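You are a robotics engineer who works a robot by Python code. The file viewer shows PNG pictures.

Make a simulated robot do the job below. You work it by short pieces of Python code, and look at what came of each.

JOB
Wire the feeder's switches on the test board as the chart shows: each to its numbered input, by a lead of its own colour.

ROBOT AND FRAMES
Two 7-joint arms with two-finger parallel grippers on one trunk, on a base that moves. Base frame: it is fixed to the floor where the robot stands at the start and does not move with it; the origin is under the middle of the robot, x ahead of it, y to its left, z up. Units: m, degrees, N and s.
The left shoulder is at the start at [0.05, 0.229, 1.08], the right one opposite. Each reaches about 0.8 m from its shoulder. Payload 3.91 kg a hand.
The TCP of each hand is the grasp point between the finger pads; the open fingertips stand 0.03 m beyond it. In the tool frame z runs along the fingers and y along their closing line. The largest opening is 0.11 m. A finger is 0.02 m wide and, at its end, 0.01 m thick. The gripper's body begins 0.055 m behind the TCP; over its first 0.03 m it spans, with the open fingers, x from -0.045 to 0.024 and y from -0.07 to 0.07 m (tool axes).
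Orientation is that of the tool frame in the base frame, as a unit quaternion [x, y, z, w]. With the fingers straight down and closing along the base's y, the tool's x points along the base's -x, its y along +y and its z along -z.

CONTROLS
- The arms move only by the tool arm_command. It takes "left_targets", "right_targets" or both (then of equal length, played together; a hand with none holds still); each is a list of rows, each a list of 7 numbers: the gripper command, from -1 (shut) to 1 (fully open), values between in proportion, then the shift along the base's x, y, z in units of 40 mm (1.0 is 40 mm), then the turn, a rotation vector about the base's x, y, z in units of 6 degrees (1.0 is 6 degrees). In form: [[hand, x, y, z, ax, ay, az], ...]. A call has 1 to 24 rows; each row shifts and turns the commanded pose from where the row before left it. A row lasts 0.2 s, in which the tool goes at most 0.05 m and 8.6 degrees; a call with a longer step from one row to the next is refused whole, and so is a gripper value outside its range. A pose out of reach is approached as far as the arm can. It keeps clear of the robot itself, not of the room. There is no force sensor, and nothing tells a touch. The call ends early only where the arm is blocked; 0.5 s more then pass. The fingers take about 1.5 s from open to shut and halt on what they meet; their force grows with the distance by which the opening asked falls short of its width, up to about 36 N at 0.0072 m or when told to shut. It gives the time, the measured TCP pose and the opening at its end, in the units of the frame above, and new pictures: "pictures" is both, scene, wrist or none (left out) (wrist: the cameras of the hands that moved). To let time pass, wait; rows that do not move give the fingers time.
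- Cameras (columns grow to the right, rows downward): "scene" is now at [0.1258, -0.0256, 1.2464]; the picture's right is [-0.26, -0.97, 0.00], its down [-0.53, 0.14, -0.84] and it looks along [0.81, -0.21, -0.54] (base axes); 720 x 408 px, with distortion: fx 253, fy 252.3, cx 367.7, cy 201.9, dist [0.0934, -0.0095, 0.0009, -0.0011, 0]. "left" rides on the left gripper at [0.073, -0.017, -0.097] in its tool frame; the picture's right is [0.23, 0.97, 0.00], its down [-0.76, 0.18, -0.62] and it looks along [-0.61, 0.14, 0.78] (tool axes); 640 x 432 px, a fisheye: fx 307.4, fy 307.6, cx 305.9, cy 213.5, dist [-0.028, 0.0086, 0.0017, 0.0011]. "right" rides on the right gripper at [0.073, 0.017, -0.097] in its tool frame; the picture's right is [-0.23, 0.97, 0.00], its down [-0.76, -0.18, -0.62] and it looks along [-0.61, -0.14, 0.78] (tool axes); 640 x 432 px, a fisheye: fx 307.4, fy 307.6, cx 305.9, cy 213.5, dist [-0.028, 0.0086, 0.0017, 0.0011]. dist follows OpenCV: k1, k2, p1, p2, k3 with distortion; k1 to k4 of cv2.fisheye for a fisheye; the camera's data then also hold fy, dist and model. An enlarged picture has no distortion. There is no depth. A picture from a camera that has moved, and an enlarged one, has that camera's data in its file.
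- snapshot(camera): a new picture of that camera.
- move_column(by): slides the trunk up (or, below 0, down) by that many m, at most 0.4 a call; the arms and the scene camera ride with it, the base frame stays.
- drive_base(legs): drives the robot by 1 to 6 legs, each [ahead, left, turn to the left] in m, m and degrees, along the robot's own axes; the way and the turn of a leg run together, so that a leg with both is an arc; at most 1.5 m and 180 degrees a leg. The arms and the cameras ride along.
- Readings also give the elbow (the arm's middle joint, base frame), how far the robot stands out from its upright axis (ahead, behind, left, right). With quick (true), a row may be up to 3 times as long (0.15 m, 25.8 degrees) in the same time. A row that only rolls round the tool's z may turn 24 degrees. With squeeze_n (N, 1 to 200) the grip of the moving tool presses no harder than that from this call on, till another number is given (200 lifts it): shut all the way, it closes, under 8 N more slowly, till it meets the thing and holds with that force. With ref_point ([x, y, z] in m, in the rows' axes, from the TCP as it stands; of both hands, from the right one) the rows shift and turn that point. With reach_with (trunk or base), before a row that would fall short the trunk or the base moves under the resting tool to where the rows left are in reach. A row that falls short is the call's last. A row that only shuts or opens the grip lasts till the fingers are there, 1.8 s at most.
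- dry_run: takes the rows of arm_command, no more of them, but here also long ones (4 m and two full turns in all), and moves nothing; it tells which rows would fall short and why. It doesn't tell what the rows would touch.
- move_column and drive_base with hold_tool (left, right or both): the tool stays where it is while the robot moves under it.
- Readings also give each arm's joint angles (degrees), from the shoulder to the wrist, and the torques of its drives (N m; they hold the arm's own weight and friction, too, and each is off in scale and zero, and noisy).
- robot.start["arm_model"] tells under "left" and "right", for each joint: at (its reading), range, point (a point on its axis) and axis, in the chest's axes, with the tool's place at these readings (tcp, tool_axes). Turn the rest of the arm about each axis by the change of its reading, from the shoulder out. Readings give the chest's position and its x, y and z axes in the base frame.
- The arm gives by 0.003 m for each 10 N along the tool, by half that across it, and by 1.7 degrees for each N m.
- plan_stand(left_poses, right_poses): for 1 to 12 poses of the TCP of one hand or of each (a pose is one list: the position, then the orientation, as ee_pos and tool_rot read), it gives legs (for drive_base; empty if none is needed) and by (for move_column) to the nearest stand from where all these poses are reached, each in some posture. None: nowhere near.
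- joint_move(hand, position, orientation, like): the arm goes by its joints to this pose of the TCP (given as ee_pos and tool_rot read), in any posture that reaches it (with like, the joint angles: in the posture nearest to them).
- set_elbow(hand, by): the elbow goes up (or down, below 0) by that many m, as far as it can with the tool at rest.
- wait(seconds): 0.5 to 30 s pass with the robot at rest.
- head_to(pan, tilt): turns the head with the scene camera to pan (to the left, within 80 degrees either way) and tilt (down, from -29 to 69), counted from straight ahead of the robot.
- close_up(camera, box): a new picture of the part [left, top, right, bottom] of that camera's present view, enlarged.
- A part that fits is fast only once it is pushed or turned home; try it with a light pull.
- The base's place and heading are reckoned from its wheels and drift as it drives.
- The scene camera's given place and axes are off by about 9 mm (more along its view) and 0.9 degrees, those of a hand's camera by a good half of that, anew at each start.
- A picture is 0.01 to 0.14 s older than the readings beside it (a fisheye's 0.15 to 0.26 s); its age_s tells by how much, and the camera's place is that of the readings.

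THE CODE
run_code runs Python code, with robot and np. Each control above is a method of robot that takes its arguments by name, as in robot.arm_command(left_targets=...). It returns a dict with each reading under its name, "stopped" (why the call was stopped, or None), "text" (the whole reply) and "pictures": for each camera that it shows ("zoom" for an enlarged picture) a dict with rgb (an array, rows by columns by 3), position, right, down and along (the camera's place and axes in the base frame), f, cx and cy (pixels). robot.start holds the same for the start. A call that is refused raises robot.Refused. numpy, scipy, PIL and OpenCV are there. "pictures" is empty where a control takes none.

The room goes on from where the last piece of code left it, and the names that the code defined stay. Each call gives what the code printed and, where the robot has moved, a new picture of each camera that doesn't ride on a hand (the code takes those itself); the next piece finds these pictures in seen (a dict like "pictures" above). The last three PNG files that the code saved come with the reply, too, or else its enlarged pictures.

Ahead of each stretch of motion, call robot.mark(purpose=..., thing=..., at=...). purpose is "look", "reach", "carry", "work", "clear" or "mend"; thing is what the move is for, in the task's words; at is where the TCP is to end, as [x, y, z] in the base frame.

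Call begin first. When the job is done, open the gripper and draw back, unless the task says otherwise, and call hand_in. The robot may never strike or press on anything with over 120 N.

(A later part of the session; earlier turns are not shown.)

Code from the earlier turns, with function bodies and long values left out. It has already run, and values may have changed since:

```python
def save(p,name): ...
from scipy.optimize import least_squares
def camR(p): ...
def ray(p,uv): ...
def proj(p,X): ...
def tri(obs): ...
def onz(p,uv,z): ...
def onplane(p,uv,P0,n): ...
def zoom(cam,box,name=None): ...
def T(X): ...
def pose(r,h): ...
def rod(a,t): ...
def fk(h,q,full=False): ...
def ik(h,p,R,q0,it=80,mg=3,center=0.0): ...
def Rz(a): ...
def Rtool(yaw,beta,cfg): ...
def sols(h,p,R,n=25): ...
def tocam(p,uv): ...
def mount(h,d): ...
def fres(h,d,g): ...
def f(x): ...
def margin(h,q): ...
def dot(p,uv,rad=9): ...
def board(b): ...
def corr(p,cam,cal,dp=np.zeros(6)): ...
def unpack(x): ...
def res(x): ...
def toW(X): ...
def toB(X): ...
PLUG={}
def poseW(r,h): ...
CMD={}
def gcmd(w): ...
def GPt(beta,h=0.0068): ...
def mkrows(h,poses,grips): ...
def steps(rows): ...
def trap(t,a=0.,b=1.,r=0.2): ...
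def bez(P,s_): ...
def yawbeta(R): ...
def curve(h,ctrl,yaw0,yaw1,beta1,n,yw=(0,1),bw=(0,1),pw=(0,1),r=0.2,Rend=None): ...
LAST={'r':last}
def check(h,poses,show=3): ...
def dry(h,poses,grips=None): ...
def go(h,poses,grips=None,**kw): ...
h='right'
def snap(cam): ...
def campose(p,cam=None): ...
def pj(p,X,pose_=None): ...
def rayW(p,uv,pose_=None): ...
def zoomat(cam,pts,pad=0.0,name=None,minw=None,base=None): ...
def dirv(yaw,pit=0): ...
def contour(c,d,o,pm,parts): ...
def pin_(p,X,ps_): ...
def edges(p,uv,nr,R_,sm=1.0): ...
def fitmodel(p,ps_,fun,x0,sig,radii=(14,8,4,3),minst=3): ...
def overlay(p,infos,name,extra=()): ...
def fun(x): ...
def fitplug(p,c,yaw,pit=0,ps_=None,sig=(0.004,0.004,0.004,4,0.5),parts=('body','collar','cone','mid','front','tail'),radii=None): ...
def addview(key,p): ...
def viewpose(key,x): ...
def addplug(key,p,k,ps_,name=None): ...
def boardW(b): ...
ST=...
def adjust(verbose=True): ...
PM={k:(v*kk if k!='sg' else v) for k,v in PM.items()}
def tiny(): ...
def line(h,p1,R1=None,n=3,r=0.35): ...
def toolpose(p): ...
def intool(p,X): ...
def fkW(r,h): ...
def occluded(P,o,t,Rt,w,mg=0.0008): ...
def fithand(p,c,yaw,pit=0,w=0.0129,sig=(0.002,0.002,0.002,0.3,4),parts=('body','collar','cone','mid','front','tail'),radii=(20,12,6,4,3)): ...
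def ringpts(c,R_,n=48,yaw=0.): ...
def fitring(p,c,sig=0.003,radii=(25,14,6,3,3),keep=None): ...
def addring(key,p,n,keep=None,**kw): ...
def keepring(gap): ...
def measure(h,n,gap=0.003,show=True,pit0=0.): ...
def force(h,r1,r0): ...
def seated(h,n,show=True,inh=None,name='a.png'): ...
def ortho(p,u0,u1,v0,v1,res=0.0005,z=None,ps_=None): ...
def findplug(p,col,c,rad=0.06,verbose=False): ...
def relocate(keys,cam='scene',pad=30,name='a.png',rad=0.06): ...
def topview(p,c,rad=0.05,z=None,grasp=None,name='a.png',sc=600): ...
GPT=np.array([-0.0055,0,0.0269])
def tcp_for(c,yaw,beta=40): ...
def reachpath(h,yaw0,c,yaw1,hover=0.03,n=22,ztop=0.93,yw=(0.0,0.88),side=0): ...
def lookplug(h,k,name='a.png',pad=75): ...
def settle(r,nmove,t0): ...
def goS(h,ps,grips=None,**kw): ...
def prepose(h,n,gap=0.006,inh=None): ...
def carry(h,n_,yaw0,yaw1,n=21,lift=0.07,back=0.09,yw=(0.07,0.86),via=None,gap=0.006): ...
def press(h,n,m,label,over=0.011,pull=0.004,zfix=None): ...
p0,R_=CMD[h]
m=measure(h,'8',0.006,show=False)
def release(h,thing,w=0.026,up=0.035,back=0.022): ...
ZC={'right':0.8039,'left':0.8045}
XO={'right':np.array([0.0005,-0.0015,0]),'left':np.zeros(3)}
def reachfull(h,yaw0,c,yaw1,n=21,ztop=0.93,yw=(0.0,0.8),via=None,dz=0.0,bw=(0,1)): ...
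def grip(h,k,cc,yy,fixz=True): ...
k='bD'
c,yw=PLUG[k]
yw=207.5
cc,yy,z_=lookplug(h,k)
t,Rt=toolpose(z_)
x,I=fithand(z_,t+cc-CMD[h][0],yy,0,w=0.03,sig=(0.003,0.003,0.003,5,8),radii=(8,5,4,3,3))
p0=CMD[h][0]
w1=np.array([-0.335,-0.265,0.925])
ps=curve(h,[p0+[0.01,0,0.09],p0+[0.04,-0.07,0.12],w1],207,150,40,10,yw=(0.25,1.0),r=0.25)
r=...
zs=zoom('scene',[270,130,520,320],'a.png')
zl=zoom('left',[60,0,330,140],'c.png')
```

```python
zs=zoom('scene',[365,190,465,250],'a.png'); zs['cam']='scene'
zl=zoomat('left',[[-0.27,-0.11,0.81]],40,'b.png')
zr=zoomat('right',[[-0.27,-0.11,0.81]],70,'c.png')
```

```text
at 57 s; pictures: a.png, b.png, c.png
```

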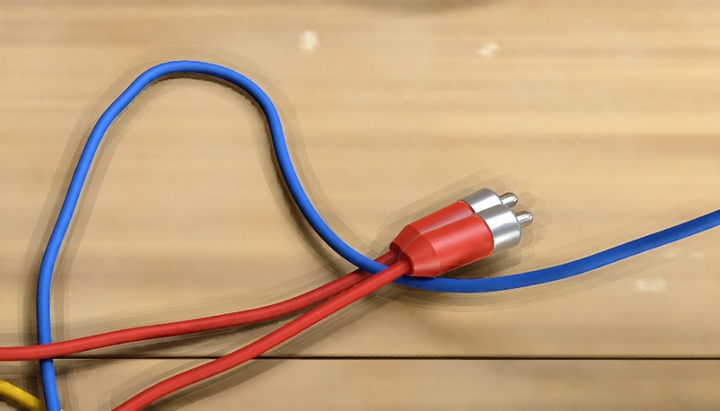

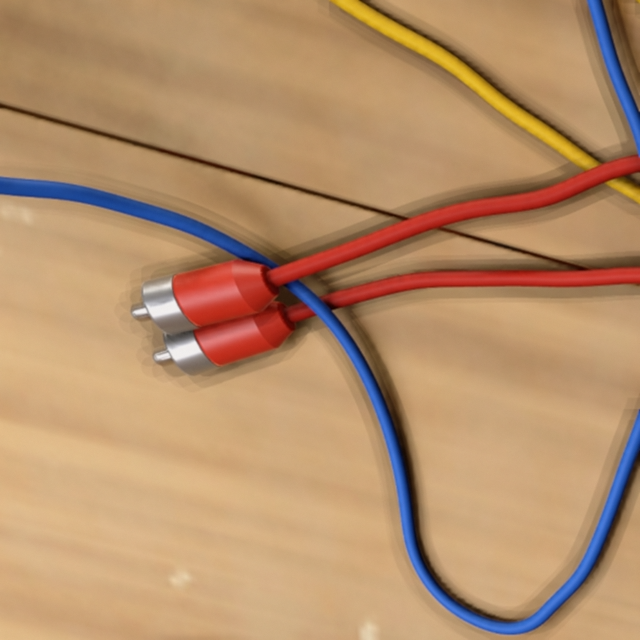

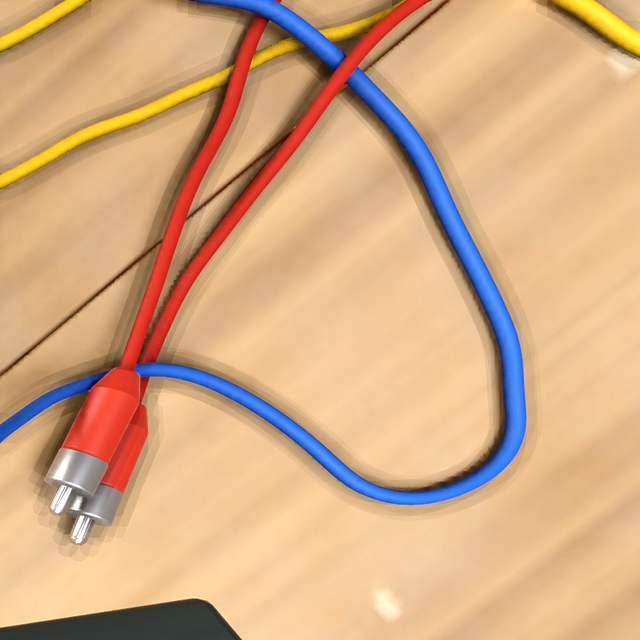

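```python
inh=np.array([-0.0056,0,0.0255]); pe,Re=prepose(h,'9',0.006,inh); p0=CMD[h][0]
ps=curve(h,[p0+[0.08,0.02,-0.01],pe+[-0.07,0,0.02],pe+[-0.035,0,0],pe],150,np.degrees(ST['b'][2]),40,16,yw=(0,0.85),r=0.2); check(h,ps,4)
r=goS(h,ps); m=measure(h,'9',0.006)
zs=zoom('scene',[300,150,500,300],'c.png')
```

```text
3 [-0.28  -0.244  0.917] [ 81.  61. -91.  93. -55.  75. -86.] elb [-0.5  -0.5   1.11] 
7 [-0.194 -0.198  0.902] [ 77.  58. -90. 100. -83.  43. -25.] elb [-0.48 -0.49  1.1 ] 
11 [-0.108 -0.155  0.882] [  75.   37.  -89.   92. -136.   57.   58.] elb [-0.41 -0.41  1.07] 
15 [-0.051 -0.144  0.872] [  80.   25.  -97.   73. -133.   55.   66.] elb [-0.38 -0.35  1.09] 
t 61.2 stop None cmd [-0.0514 -0.1444  0.8719] err mm [-1.2  1.3  2.9] deg [-0.03 -0.1  -0.09] w 0.0132 q [  85   24 -106   74 -129   51   70] elb [-0.37 -0.34  1.11] cz 1.1416
plug in tool [-5.3 -0.4 28.1] yaw,pit [ 0.1 -0.6] inl 0.89 | ring [-0.0021 -0.1434  0.8483] 1.0 0.13 in tool [21.83  0.05 51.5 ] | hole-tip mm [ 4.82 -0.78 -0.12]
at 61 s; pictures: scene, a.png, b.png, c.png
```

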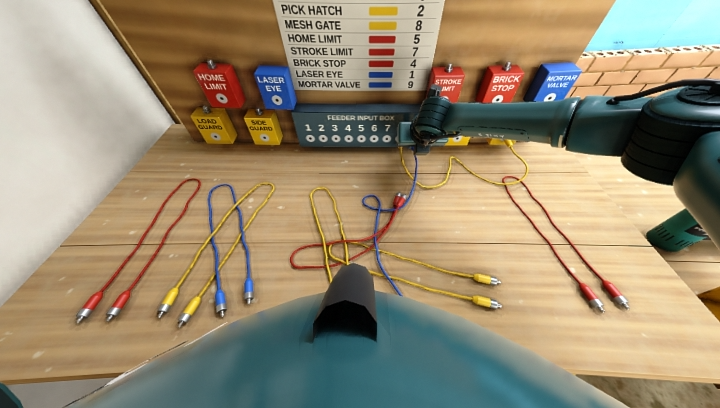

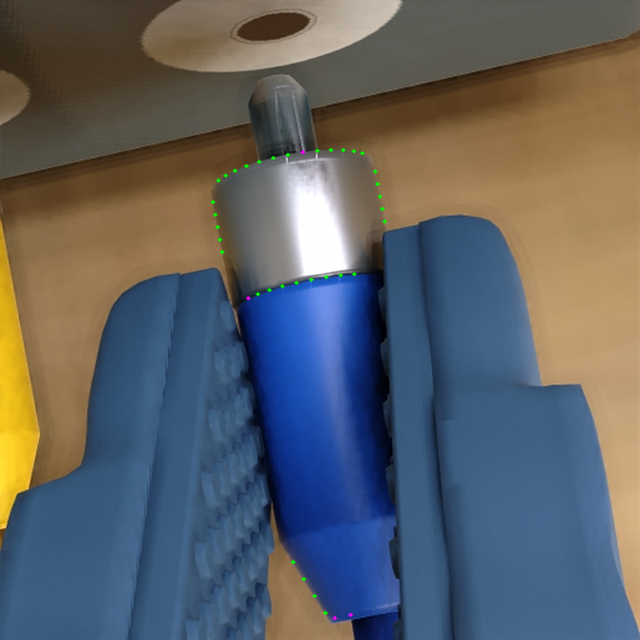

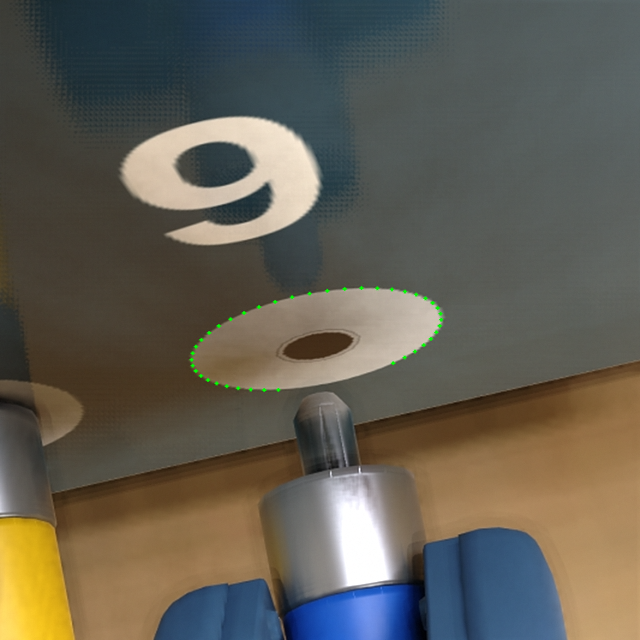

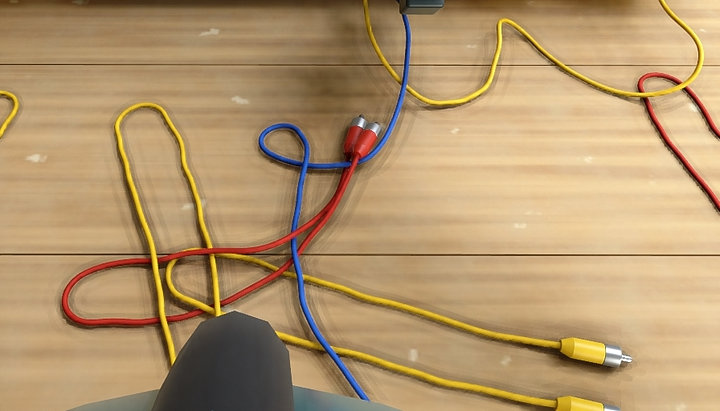

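```python
a,b_,pn_=press(h,'9',m,'blue plug in input 9',over=0.011,pull=0.002)
zs=zoom('scene',[365,175,435,225],'a.png'); zs['cam']='scene'
zl=zoomat('left',[[-0.2,-0.1,0.81]],27,'c.png')
```

```text
correction mm [ 4.82 -0.78 -0.76]
t 62.9 stop None cmd [-0.0259 -0.1452  0.8724] err mm [-12.    1.4   0.2] deg [-0.07  1.11 -0.03] w 0.0131 q [  85   21 -105   67 -124   49   65] elb [-0.37 -0.33  1.11] cz 1.1423
force [17.3 -0.7  1.5]
plug in tool [-5.1 -0.4 27.9] yaw,pit [-0.2 -1.1] inl 0.85 | ring [-0.0025 -0.1417  0.8484] 1.0 0.1 in tool [11.31 -0.45 41.2 ] | ring-face mm [-0.22 -0.02  0.45]
t 64.2 stop None cmd [-0.0394 -0.1452  0.8712] err mm [0.1 1.4 0.5] deg [ 0.02 -0.2   0.17] w 0.0131 q [  85   22 -105   69 -127   49   67] elb [-0.37 -0.34  1.11] cz 1.1418
force [-3.1 -1.3 -0.4]
plug in tool [-5.1 -0.4 27.7] yaw,pit [ 0.2 -0.5] inl 0.85 | ring [-0.0026 -0.1437  0.8479] 1.0 0.14 in tool [11.35 -0.44 41.18] | ring-face mm [-0.1  -0.02  0.52]
HOLDS
at 64 s; pictures: scene, b.png, a.png, c.png
```

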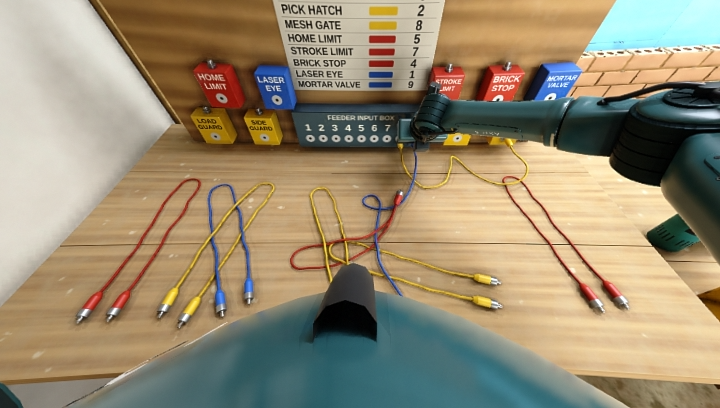

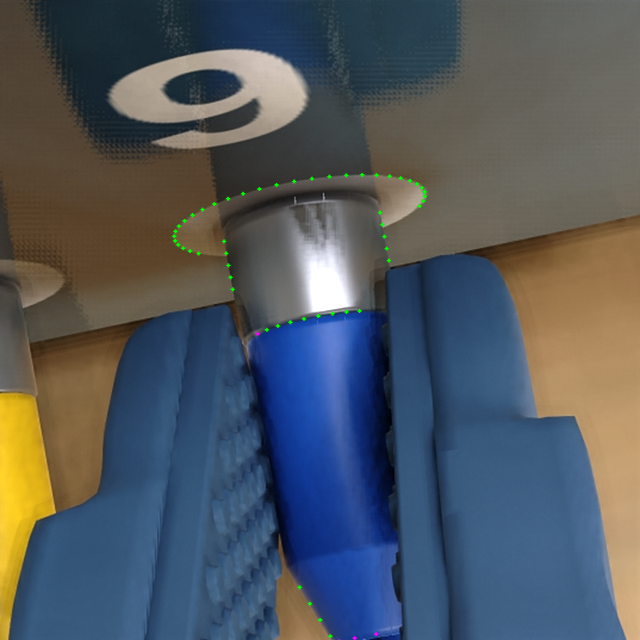

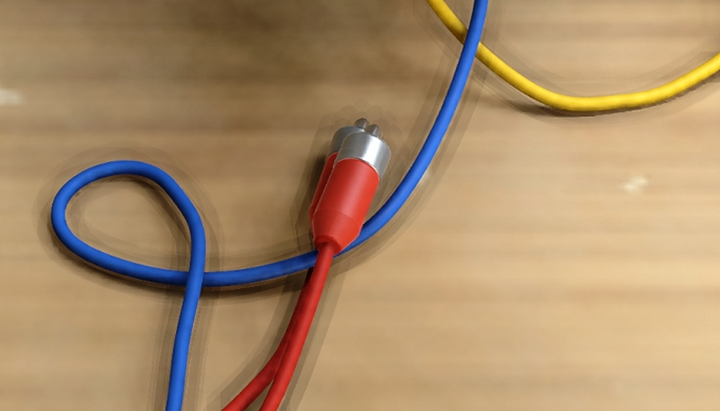

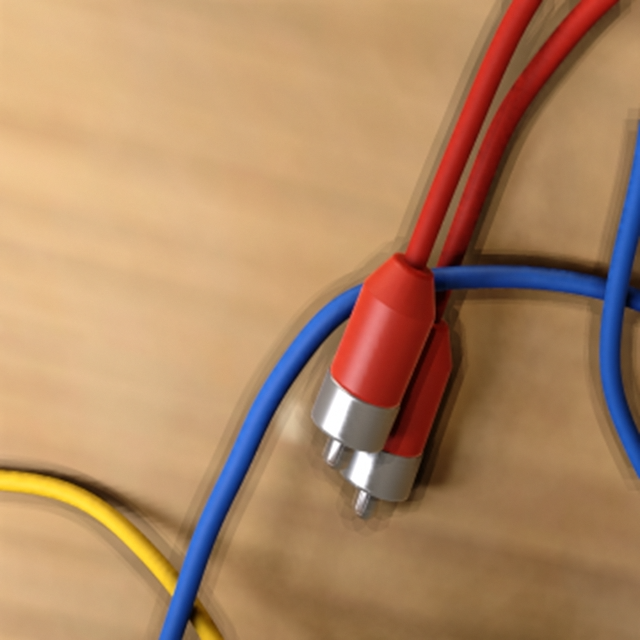

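```python
def triW(obs):
    A=np.zeros((3,3));b_=np.zeros(3);rs=[]
    for p,uv in obs:
        o,d=rayW(p,uv);M_=np.eye(3)-np.outer(d,d);A+=M_;b_+=M_@o;rs.append((M_,o))
    X=np.linalg.solve(A,b_); return X,[round(float(np.linalg.norm(M_@(X-o)))*1000,1) for M_,o in rs]
tp,e1_=triW([(zs,(374,127)),(zl,(332,463))]); tl,e2_=triW([(zs,(328,244)),(zl,(416,264))]); d=tp-tl
print(tp,tl,e1_,e2_,np.linalg.norm(d),np.degrees(np.arctan2(d[1],d[0])),np.degrees(np.arcsin(d[2]/np.linalg.norm(d))))
print('rC tip',triW([(zs,(361,121)),(zl,(360,513))]))
def fitmulti(pics,c,yaw,pit,sig=(0.003,0.003,0.003,5,8),parts=('body','collar','cone','mid','front','tail')):
    x0=np.r_[c,yaw,pit,0,0,0]; sig=np.r_[sig,0.0008,0.0008,0.0008]; x=x0.copy(); PS=[campose(p) for p in pics]
    def con(x,i): return contour(x[:3]+(x[5:]*(1 if i else -1) if len(pics)>1 else 0)/2,dirv(x[3],x[4]),PS[i][0],PM,parts)
    for R_ in(9,6,4,3,3):
        D=[]
        for i,p in enumerate(pics):
            P,Tn,tag=con(x,i); uv=pin_(p,P,PS[i]); tg=pin_(p,P+1e-4*Tn,PS[i])-uv; tg/=np.linalg.norm(tg,axis=1)[:,None]; nr=np.c_[-tg[:,1],tg[:,0]]
            off,st_=edges(p,uv,nr,R_); D.append((uv+nr*off[:,None],nr,st_>3))
        def f(y):
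            e=np.concatenate([((pin_(p,con(x0+y*sig,i)[0],PS[i])-D[i][0])*D[i][1]).sum(1)[D[i][2]] for i,p in enumerate(pics)]); k_=max(R_/5,0.6)
            return np.r_[np.sign(e)*np.sqrt(np.log1p((e/k_)**2))*k_/0.6,y]
        x=x0+least_squares(f,(x-x0)/sig,method='lm').x*sig
    Is=[]
    for i,p in enumerate(pics):
        uv=pin_(p,con(x,i)[0],PS[i]); e=((uv-D[i][0])*D[i][1]).sum(1); Is.append(dict(uv=uv,e=e,ok=D[i][2],inl=float(((np.abs(e)<1)&D[i][2]).mean())))
    return x,Is
d/=np.linalg.norm(d); x,Is=fitmulti([zs,zl],(tp+tl)/2-0.006*d,np.degrees(np.arctan2(d[1],d[0])),np.degrees(np.arcsin(d[2]))); print(x,[I['inl'] for I in Is])
overlay(zs,[Is[0]],'a.png'); overlay(zl,[Is[1]],'b.png'); xD=x
def tricurve(pa,ca,pb,cb):
    cb=np.array(cb,float); tt=np.linspace(0,len(cb)-1,300); cb=np.c_[np.interp(tt,np.arange(len(cb)),cb[:,0]),np.interp(tt,np.arange(len(cb)),cb[:,1])]
    return [min((triW([(pa,u),(pb,v)]) for v in cb),key=lambda o:o[1][0]) for u in ca]
Rp=np.c_[dirv(x[3]),dirv(x[3]+90),[0,0,1]]
for X,e_ in tricurve(zs,[(250,275),(300,263),(362,235),(385,215),(405,189),(425,157),(445,118),(463,70)],zl,[(600,286),(520,277),(450,277),(355,298),(320,325),(280,375),(240,455),(205,550),(178,630)]): print(((X-x[:3])@Rp*1000).round(1),e_)
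```

```text
[-0.179  -0.1009  0.8215] [-0.2236 -0.0834  0.8196] [0.9, 0.9] [1.5, 1.5] 0.04792741538296241 -21.391883980100033 2.2370856360251983
rC tip (array([-0.164 , -0.0998,  0.8082]), [0.6, 0.6])
[ -0.2061  -0.0903   0.8192 -21.7073  -0.4878  -0.0003   0.0017  -0.0006] [0.8461538461538461, 0.8571428571428571]
[-25.3  19.2 -14.2] [0.2, 0.2]
[-17.3   6.6 -12. ] [0.2, 0.2]
[-3.4 -7.9 -8.1] [0.1, 0.1]
[  5.2 -12.2  -6.6] [0.1, 0.1]
[ 16.4 -15.   -5.6] [0.1, 0.1]
[ 31.3 -17.   -5.9] [0.2, 0.2]
[ 51.2 -18.1  -7.9] [0.1, 0.1]
[ 73.6 -17.8  -8. ] [0.1, 0.1]
at 64 s; pictures: a.png, b.png
```

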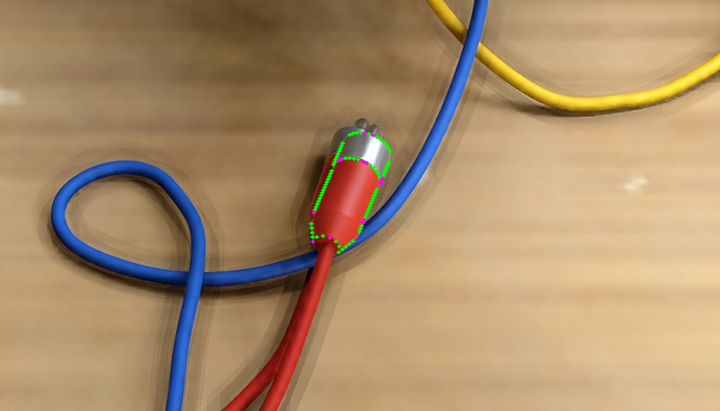

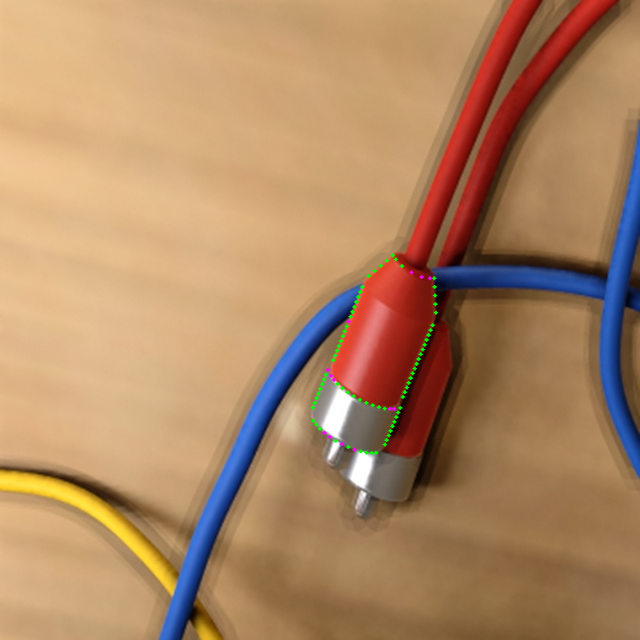

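```python
r=release(h,'blue plug seated in input 9')
k='rD'; PLUG[k]=(xD[:3].copy(),xD[3]); pg,Rg=tcp_for(xD[:3]+XO[h]+[0,0,-0.001],xD[3]); pre=pg+[0,0,0.018]; p0=CMD[h][0]
ps=curve(h,[p0+[-0.06,0.01,0.015],pre+[0,0,0.06],pre],0,xD[3],40,8,r=0.25); check(h,ps,4)
robot.mark(purpose='reach',thing='first plug of the red lead for STROKE LIMIT',at=list(toB(pg)))
r=goS(h,ps,[gcmd(0.026)]*len(ps))
z_=zoomat(h,[xD[:3]+0.006*dirv(xD[3])],70); t,Rt=toolpose(z_)
x,I=fithand(z_,xD[:3],xD[3],0,w=0.026,sig=(0.003,0.003,0.002,4,3),radii=(25,14,8,4,3)); print(x,I['inl'],I['med'],CMD[h][0]+x[:3]-t); overlay(z_,[I],'a.png')
```

```text
t 66.2 stop None cmd [-0.0584 -0.1452  0.9062] err mm [-1.2  0.6  0.7] deg [-0.04  0.27  0.05] w 0.0261 q [  91   26 -107   78 -124   54   69] elb [-0.38 -0.36  1.14] cz 1.1358
3 [-0.151 -0.116  0.913] [  90.   27. -105.   99. -133.   75.   94.] elb [-0.38 -0.36  1.13] 
7 [-0.218 -0.087  0.86 ] [  88.   18. -111.  104. -136.   86.  118.] elb [-0.36 -0.32  1.12] 
t 68.5 stop None cmd [-0.2177 -0.0869  0.8603] err mm [-1.9  0.6  0.4] deg [-0.11  0.12 -0.24] w 0.0261 q [  86   19 -109  104 -136   87  117] elb [-0.36 -0.32  1.1 ] cz 1.1346
[ -0.2056  -0.0909   0.8182 -21.0707  -0.2653] 0.9010989010989011 0.2738281604459525 [-0.2037 -0.0912  0.8185]
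at 69 s; pictures: scene, a.png
```

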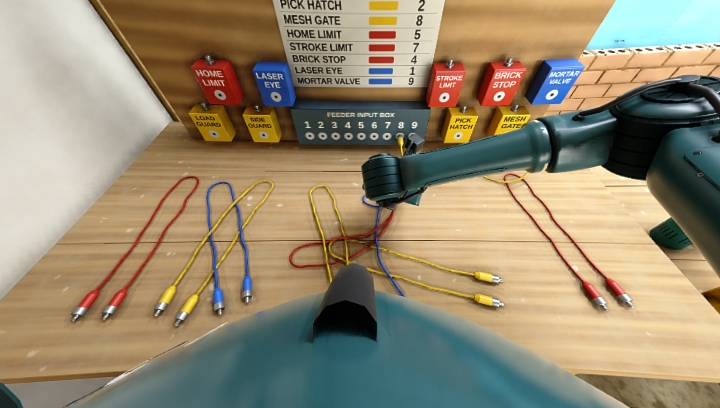

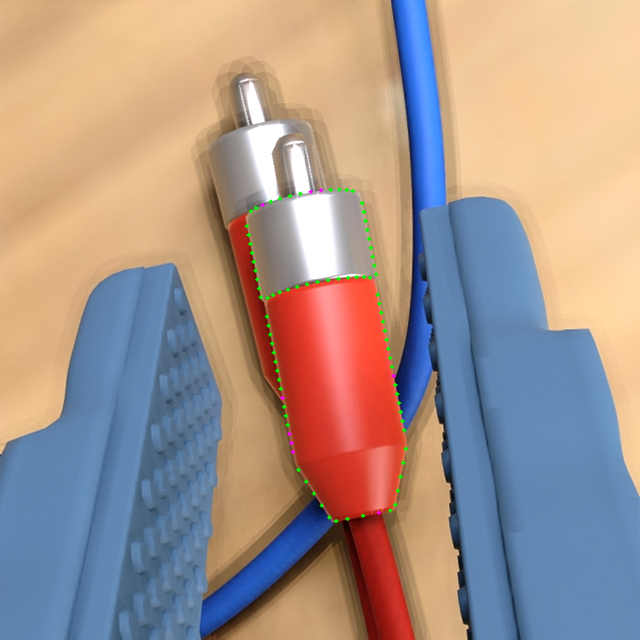

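```python
cc=CMD[h][0]+x[:3]-t; pg,Rg=tcp_for(cc+[0,0,0.0004],x[3])
r=go(h,line(h,pg,Rg,3)+[(pg,Rg)]*2,[gcmd(0.024)]*4+[-1])
print(r[h+'_gripper_width'])
if 0.0115<r['right_gripper_width']<0.0145:
    pe,Re=prepose(h,'7',0.006); p0=CMD[h][0]
    ps=curve(h,[p0+[0.0,0,0.045],pe+[-0.08,0,0.01],pe+[-0.035,0,0],pe],x[3],np.degrees(ST['b'][2]),40,10,yw=(0.1,0.8),r=0.25)
    robot.mark(purpose='carry',thing='red plug to input 7',at=list(toB(pe+[0.016,0,0])))
    r=goS(h,ps); m=measure(h,'7',0.006)
zs=zoom('scene',[270,150,500,300],'c.png')
```

```text
t 69.9 stop None cmd [-0.2159 -0.0865  0.843 ] err mm [-0.8  0.6  0.7] deg [-0.12  0.02 -0.05] w 0.0131 q [  84   19 -110  102 -139   85  116] elb [-0.37 -0.32  1.1 ] cz 1.1346
0.0131
t 72.8 stop None cmd [-0.0522 -0.0722  0.8729] err mm [-2.6 -0.1  0.6] deg [-0.17 -0.17 -0.05] w 0.013 q [  86   14 -106   68 -128   54   74] elb [-0.35 -0.29  1.11] cz 1.1347
plug in tool [-6.5 -0.4 28.4] yaw,pit [-0.1  0.1] inl 0.94 | ring [-0.0016 -0.0704  0.848 ] 1.0 0.29 in tool [22.42 -1.49 52.84] | hole-tip mm [6.96 0.87 0.01]
at 76 s; pictures: scene, a.png, b.png, c.png
```

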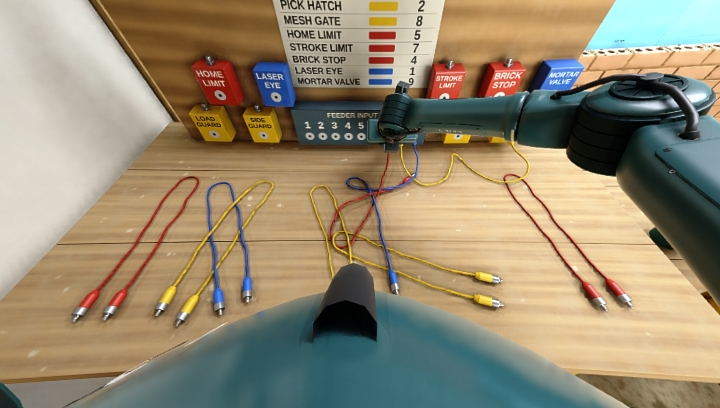

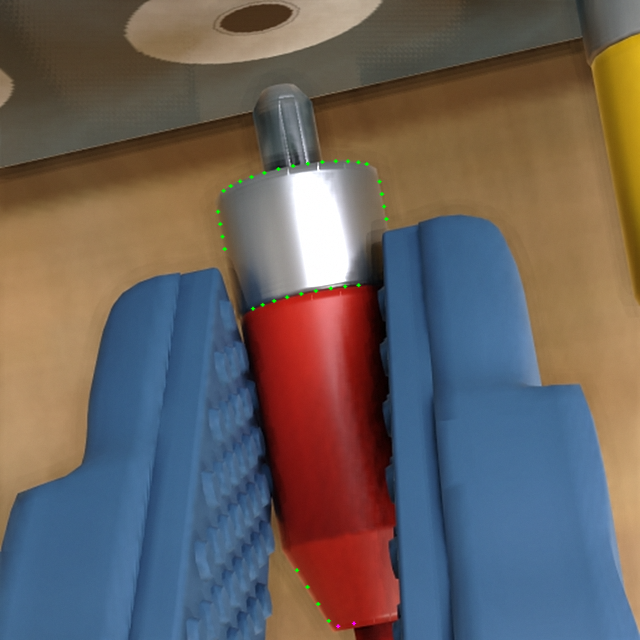

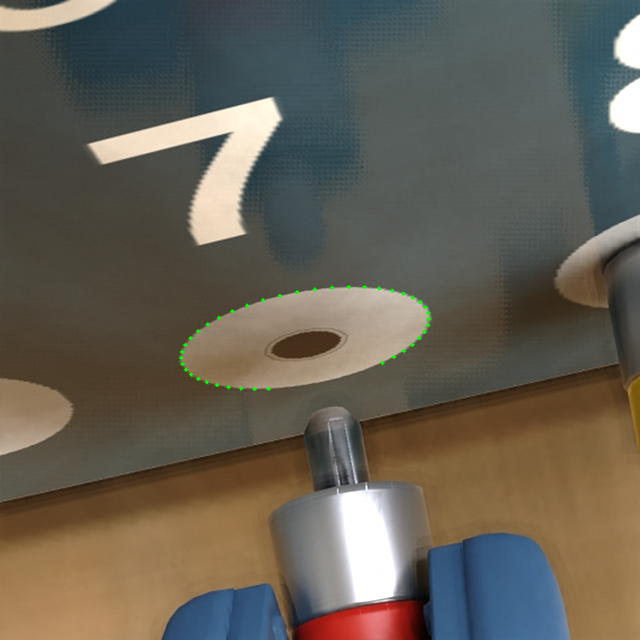

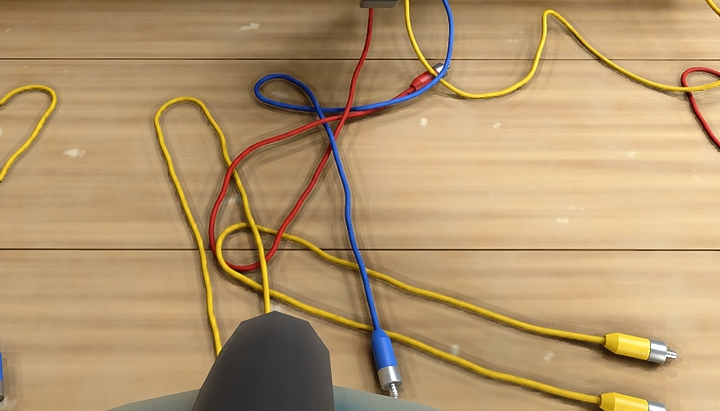

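```python
a,b_,pn_=press(h,'7',m,'red plug in input 7',over=0.011,pull=0.002,zfix=-0.0008)
zs=zoom('scene',[335,150,455,225],'a.png'); zs['cam']='scene'
zl=zoom('left',[120,0,340,170],'c.png'); zl['cam']='left'
```

```text
correction mm [ 6.96  0.87 -0.8 ]
t 78.0 stop None cmd [-0.0246 -0.0714  0.8734] err mm [-12.1   1.   -0.2] deg [-0.55  1.12 -0.44] w 0.013 q [  85   10 -105   59 -123   53   67] elb [-0.36 -0.27  1.11] cz 1.1349
force [18.9  3.1  2.1]
plug in tool [-6.4 -0.4 28.3] yaw,pit [-0.4 -0.7] inl 0.91 | ring [-0.0026 -0.0705  0.8474] 1.0 0.11 in tool [10.3  -0.22 41.17] | ring-face mm [-0.26 -0.21  0.76]
t 80.0 stop None cmd [-0.0381 -0.0714  0.8721] err mm [ 0.5  0.4 -0.3] deg [-0.09 -0.53 -0.04] w 0.013 q [  85   11 -107   62 -126   52   71] elb [-0.36 -0.28  1.11] cz 1.1368
force [-2.8 -0.4 -0.8]
plug in tool [-6.4 -0.4 28.2] yaw,pit [0.2 0. ] inl 0.91 | ring [-0.002  -0.0705  0.8473] 1.0 0.13 in tool [10.43 -0.23 40.96] | ring-face mm [-0.22 -0.25  1.18]
HOLDS
at 80 s; pictures: scene, b.png, a.png, c.png
```

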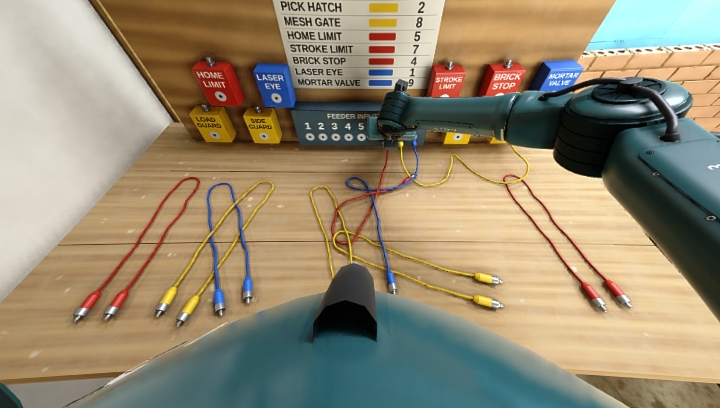

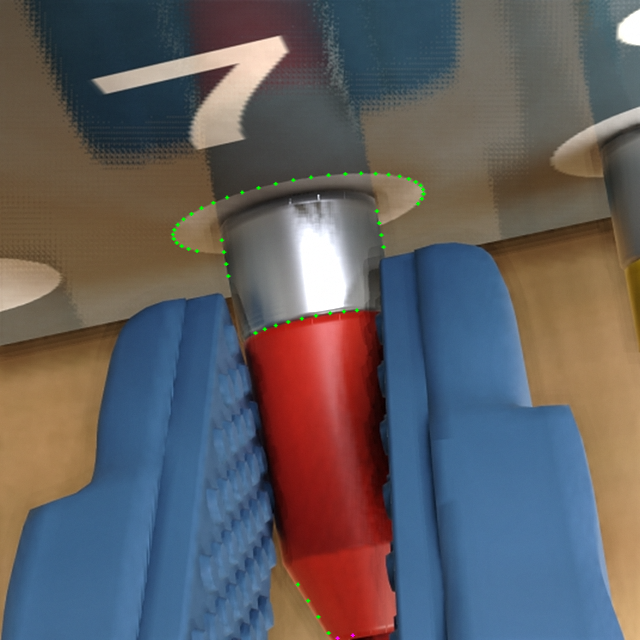

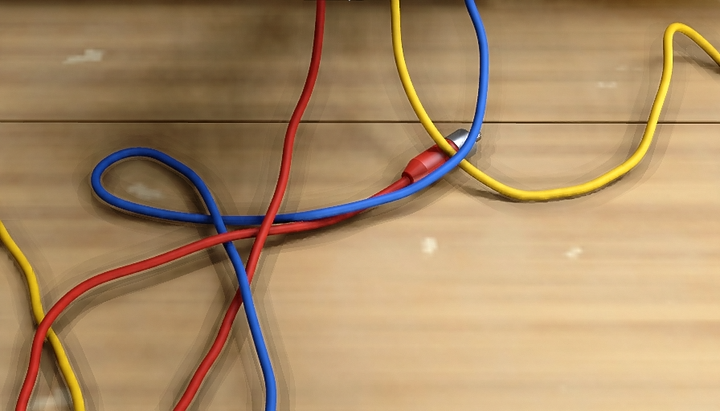

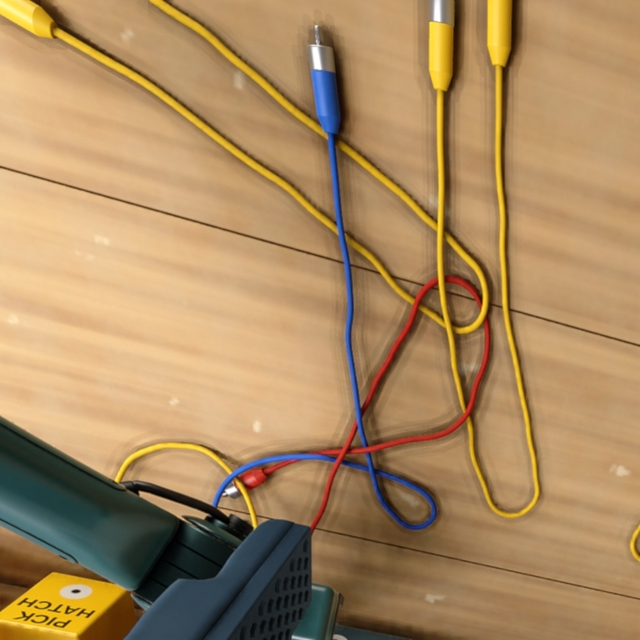

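```python
zs=zoom('scene',[380,150,450,200],'a.png'); zs['cam']='scene'
zl=zoomat('left',[[-0.145,-0.135,0.815]],27,'b.png')
```

```text
at 80 s; pictures: a.png, b.png
```

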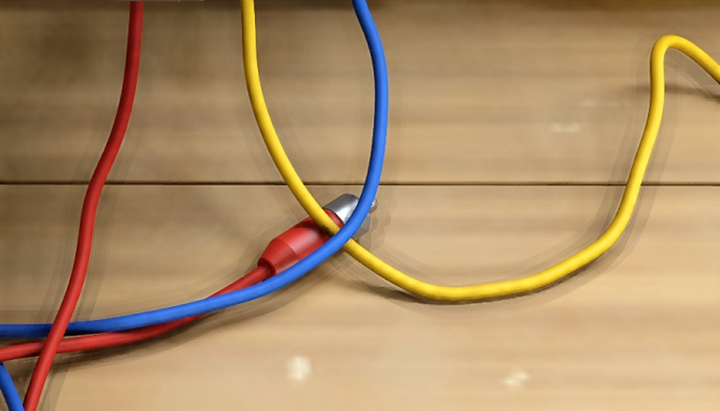

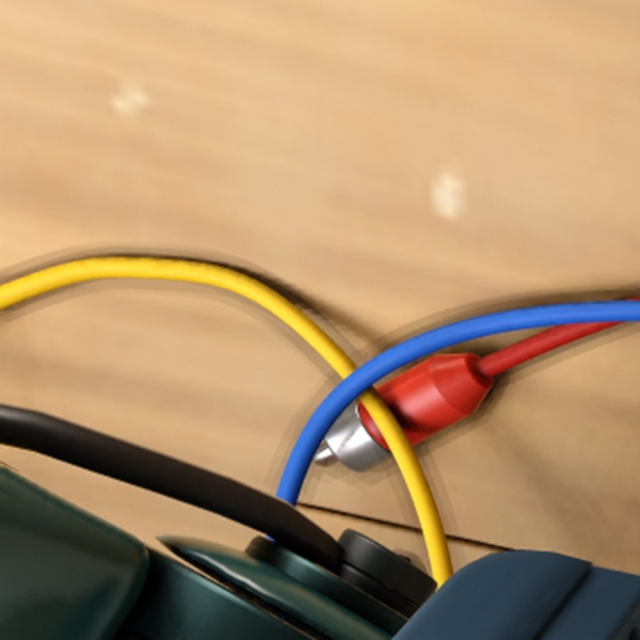

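```python
tp,e1_=triW([(zs,(375,204)),(zl,(315,461))]); tl,e2_=triW([(zs,(266,268)),(zl,(483,368))]); d=tp-tl; print(tp,tl,e1_,e2_,np.linalg.norm(d),np.degrees(np.arctan2(d[1],d[0])))
d/=np.linalg.norm(d); cC=(tp+tl)/2-0.006*d; yC_=np.degrees(np.arctan2(d[1],d[0])); Rp=np.c_[dirv(yC_),dirv(yC_+90),[0,0,1]]
print('yellow')
for X,e_ in tricurve(zs,[(256,100),(275,147),(298,188),(325,220),(360,252),(400,281),(440,293)],zl,[(442,585),(432,530),(417,485),(397,442),(372,402),(335,357),(290,315),(240,285),(180,270),(120,267),(60,277)]): print(((X-cC)@Rp*1000).round(1),e_)
print('blue')
for X,e_ in tricurve(zs,[(380,140),(370,190),(350,228),(315,260),(270,285),(220,301),(150,318)],zl,[(286,500),(298,462),(318,423),(348,390),(390,358),(440,335),(500,320),(570,312),(638,310)]): print(((X-cC)@Rp*1000).round(1),e_)
zl2=zoom('left',[120,0,340,170]); zl2['cam']='left'; topview(zl2,[-0.28,-0.06],0.22,z=0.801,name='a.png',sc=800)
```

```text
[-0.1089 -0.1493  0.8033] [-0.1424 -0.1092  0.8068] [0.6, 0.6] [1.5, 1.5] 0.0523132552380543 -50.14757727198175
yellow
[-61.6 -22.6 110.2] [0.1, 0.1]
[19.6 34.2  6.8] [0.1, 0.1]
[ 38.   36.4 -24.4] [0.1, 0.1]
[ -7.2 -11.1  23.8] [0.1, 0.1]
[  0.7 -20.7  12.2] [0.1, 0.1]
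[ 10.8 -30.7   0.5] [0.1, 0.1]
[ 19.6 -40.5  -3.1] [0.1, 0.1]
blue
[26.   0.1 28.3] [2.1, 2.1]
[23.4 -3.7 12.6] [0.1, 0.1]
[ 9.1 -9.2  8.7] [0.1, 0.1]
[ -8.7 -11.3   7.4] [0.1, 0.1]
[-26.   -8.9   5.7] [0.1, 0.1]
[-43.   -3.9   5.9] [0.1, 0.1]
[-63.9   5.2   5. ] [0.1, 0.1]
at 80 s; pictures: a.png
```

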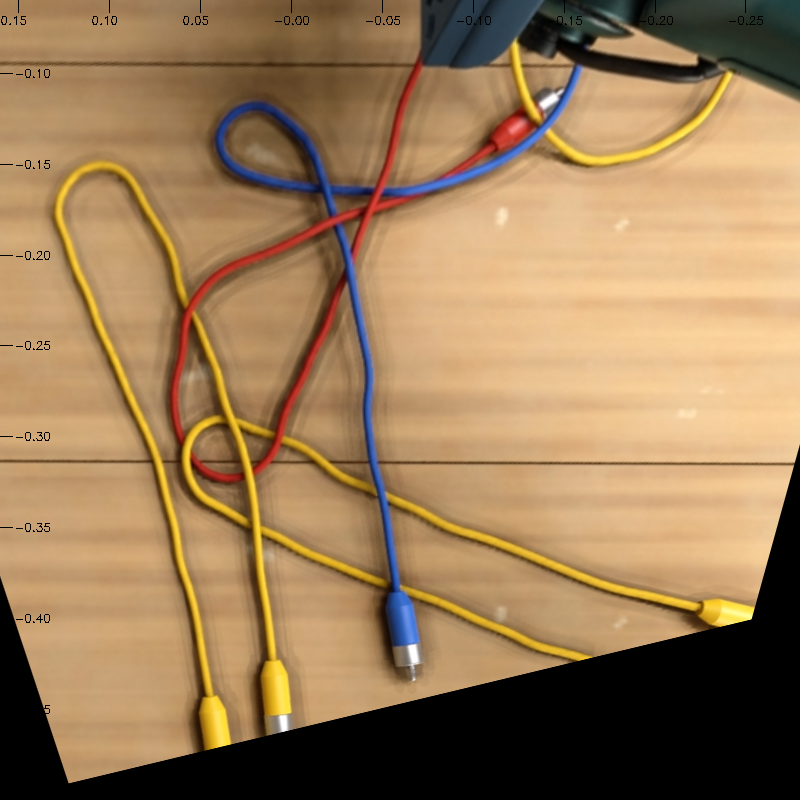

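```python
r=release(h,'red plug seated in input 7')
k='rC'; cC[2]=ST['zp']; PLUG[k]=(cC.copy(),yC_); pg,Rg=tcp_for(np.r_[cC[:2],ZC[h]]+XO[h],yC_); d=dirv(yC_); e=dirv(yC_+90)
pre=pg-d*0.026+e*0.014+[0,0,0.035]; p0=CMD[h][0]
ps=curve(h,[p0+[-0.04,0.0,0.01],pre+[0,0,0.04],pre],0,yC_,40,8,r=0.25); check(h,ps,4); dry(h,ps)
robot.mark(purpose='reach',thing='other plug of the red lead for STROKE LIMIT',at=list(toB(pg)))
r=goS(h,ps,[gcmd(0.024)]*len(ps))
z_=zoomat(h,[cC-0.015*d],110,'a.png'); t,Rt=toolpose(z_)
zs=zoom('scene',[380,150,450,200],'b.png'); zs['cam']='scene'
x,I=fithand(z_,cC,yC_,0,w=0.024,sig=(0.003,0.003,0.001,4,1),radii=(16,10,6,4,3)); print(x,I['inl'],I['med'],CMD[h][0]+x[:3]-t); overlay(z_,[I],'a.png')
```

```text
t 82.0 stop None cmd [-0.0571 -0.0714  0.9071] err mm [-1.6 -0.3  1.1] deg [-0.15  0.24  0.01] w 0.0261 q [  89   15 -105   72 -125   57   73] elb [-0.36 -0.3   1.13] cz 1.1368
3 [-0.112 -0.079  0.905] [  91.   12. -107.   79. -127.   79.  102.] elb [-0.35 -0.28  1.14] 
7 [-0.143 -0.087  0.863] [  87.    4. -111.   71. -121.   90.  123.] elb [-0.35 -0.24  1.11] 
steps (np.float64(0.0188), np.float64(7.11)) 8
every row is in reach
t 84.2 stop None cmd [-0.1433 -0.0872  0.863 ] err mm [-0.5  0.4 -0.3] deg [-0.05  0.18 -0.24] w 0.024 q [  84    5 -106   71 -125   93  122] elb [-0.35 -0.24  1.1 ] cz 1.1363
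[ -0.1287  -0.1249   0.8037 -50.7696  -1.3806] 0.7432432432432432 0.4520820256490655 [-0.1274 -0.1255  0.8037]
at 84 s; pictures: scene, b.png, a.png
```

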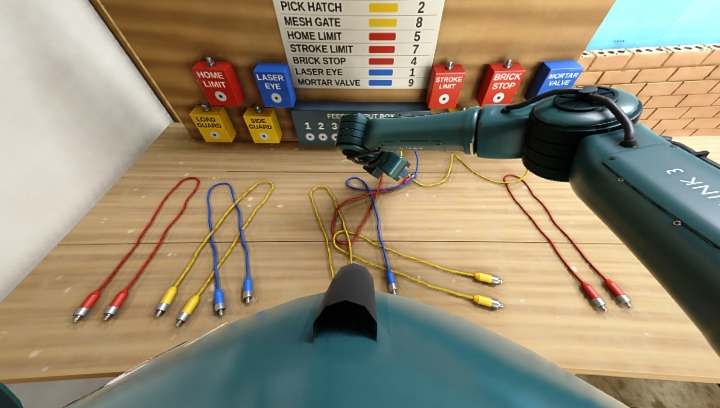

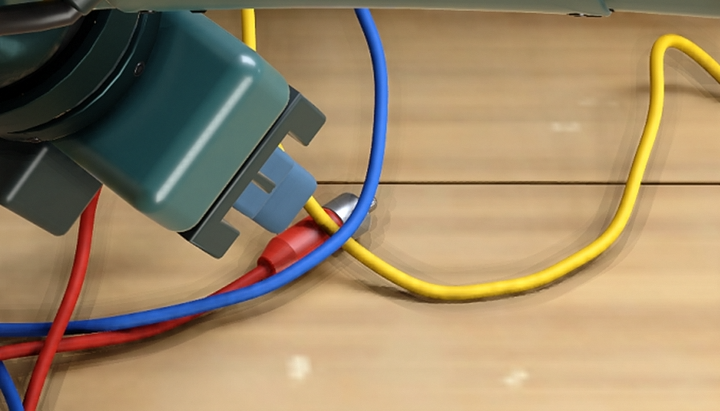

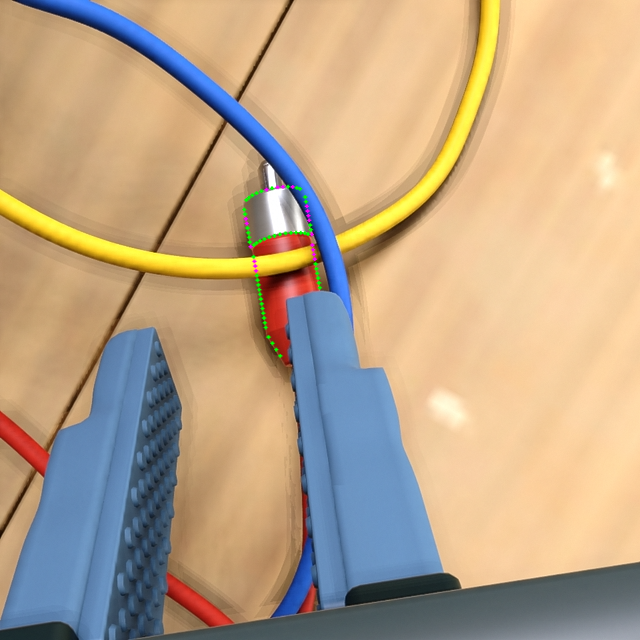

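```python
Rp=np.c_[dirv(x[3]),dirv(x[3]+90),[0,0,1]]; cP=x[:3].copy()
for X,e_ in tricurve(z_,[(270,150),(305,195),(328,245),(342,295)],zs,[(381,110),(378,150),(370,190),(350,228),(315,260),(270,285),(220,301),(150,318)]): print('blue',((X-cP)@Rp*1000).round(1),e_)
for X,e_ in tricurve(z_,[(250,266),(290,262),(360,235),(400,210)],zs,[(305,198),(325,220),(360,252),(400,281),(440,293)]): print('yel',((X-cP)@Rp*1000).round(1),e_)
cc=CMD[h][0]+x[:3]-t; cc[2]=0.8039; yy=x[3]; pg,Rg=tcp_for(cc,yy); d=dirv(yy); e=dirv(yy+90)
W_=[(-28,17,24),(-28,17,14),(-28,16,11),(-28,11,10.5),(-27,6,8),(-25,2.5,3.5),(-19,1,1.5),(-12,0.8,1.2),(-5,0.8,1),(-1,0.8,0.5),(0,0.8,0)]
ps=[(pg+(d*a+e*b_+[0,0,z])/1000,Rg) for a,b_,z in W_]
r0=LAST['r']; r=goS(h,ps); print(force(h,r,r0)[0])
z_=zoomat(h,[cP+0.004*d],90); t,Rt=toolpose(z_)
x,I=fithand(z_,cP,yy,0,w=0.024,sig=(0.003,0.003,0.001,4,1),radii=(16,10,6,4,3)); print(x,I['inl'],I['med'],intool(z_,x[:3])); overlay(z_,[I],'a.png')
zs=zoom('scene',[380,150,450,200],'b.png'); zs['cam']='scene'
```

```text
blue [25.7 -1.8 18.1] [0.1, 0.1]
blue [15.5 -7.6 14.5] [0.0, 0.0]
blue [  4.5 -10.7  10.7] [0.0, 0.0]
blue [ -7.  -12.    9.6] [0.1, 0.1]
yel [ 3.   6.7 14.3] [0.8, 0.8]
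yel [ 1.1 -1.8 15.6] [0.0, 0.0]
yel [  6.4 -18.3   6.4] [0.1, 0.1]
yel [ 12.3 -29.1  -0.4] [0.0, 0.0]
t 87.1 stop None cmd [-0.135  -0.1149  0.828 ] err mm [-1.5  1.1  0.9] deg [-0.06  0.06 -0.1 ] w 0.0238 q [  81    8 -108   69 -128   88  121] elb [-0.36 -0.26  1.08] cz 1.1372
[ 1.3 -2.  -3. ]
[ -0.1289  -0.1294   0.7969 -47.3339  -1.7686] 0.47761194029850745 0.640071537478908 [-0.0081  0.0035  0.0357]
at 87 s; pictures: scene, a.png, b.png
```

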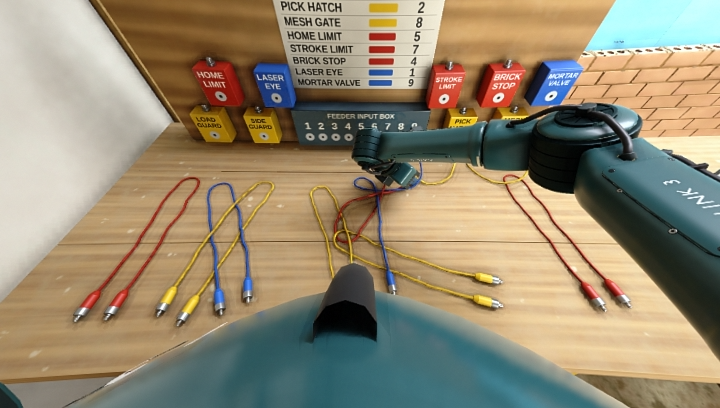

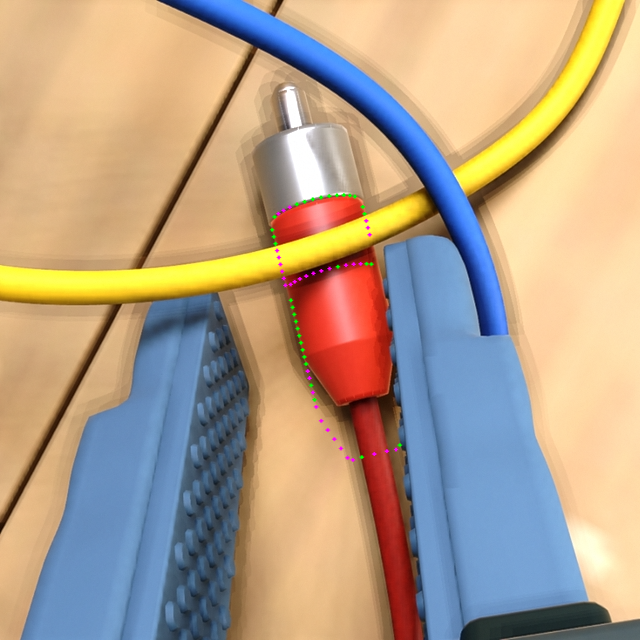

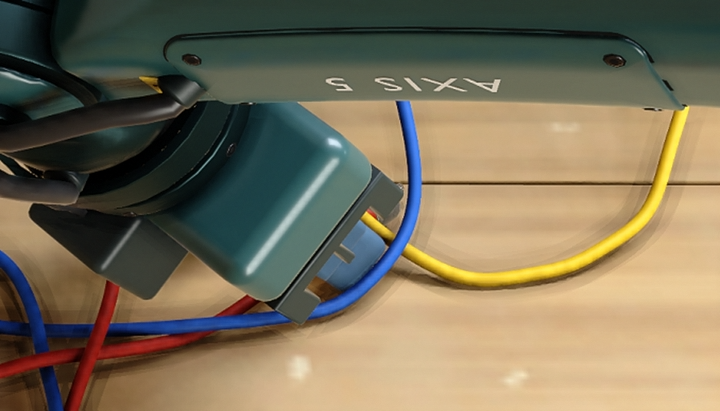

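```python
x,I=fithand(z_,cP+0.010*d-0.003*e,yy,0,w=0.024,sig=(0.003,0.003,0.001,4,1),radii=(16,10,6,4,3)); print(x,I['inl'],I['med'],intool(z_,x[:3]))
cc=CMD[h][0]+x[:3]-t; cc[2]=0.8039; pg,Rg=tcp_for(cc,yy); rel=pg-CMD[h][0]; print(rel@d,rel@e)
if I['inl']>0.7:
    p0=CMD[h][0]; a_,b__=rel@d,rel@e-0.001
    ps=[(p0+d*a_*f1+e*b__*f2+[0,0,z/1000],Rg) for f1,f2,z in((0,0.8,2.5),(0.3,1,5),(0.7,1,5),(1,1,2.5),(1.05,1,0))]
    r=goS(h,ps,[gcmd(0.0275)]*5)
    z_=zoomat(h,[x[:3]+0.004*d],80); t,Rt=toolpose(z_); best=None
    for a_ in(0,0.004,0.008):
        x2,I=fithand(z_,x[:3]+a_*d,x[3],0,w=0.0275,sig=(0.003,0.003,0.001,4,1),radii=(16,10,6,4,3))
        if best is None or I['inl']>best[1]['inl']: best=(x2,I)
    x,I=best; print(x,I['inl'],I['med'],intool(z_,x[:3]))
overlay(z_,[I],'a.png')
```

```text
[ -0.1243  -0.136    0.8064 -46.6402  -1.3167] 0.7432432432432432 0.32543754753807547 [0.0042 0.0041 0.0336]
0.01174177925529595 -0.004162402291706133
t 88.8 stop None cmd [-0.1312 -0.1277  0.828 ] err mm [-1.9  0.7  1. ] deg [ 0.02 -0.07 -0.05] w 0.0279 q [  81    9 -108   69 -128   88  120] elb [-0.36 -0.27  1.08] cz 1.1373
[ -0.1257  -0.136    0.8032 -47.7574  -0.5604] 0.2967032967032967 0.46602196783743594 [-0.0076  0.0008  0.0269]
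at 89 s; pictures: scene, a.png
```

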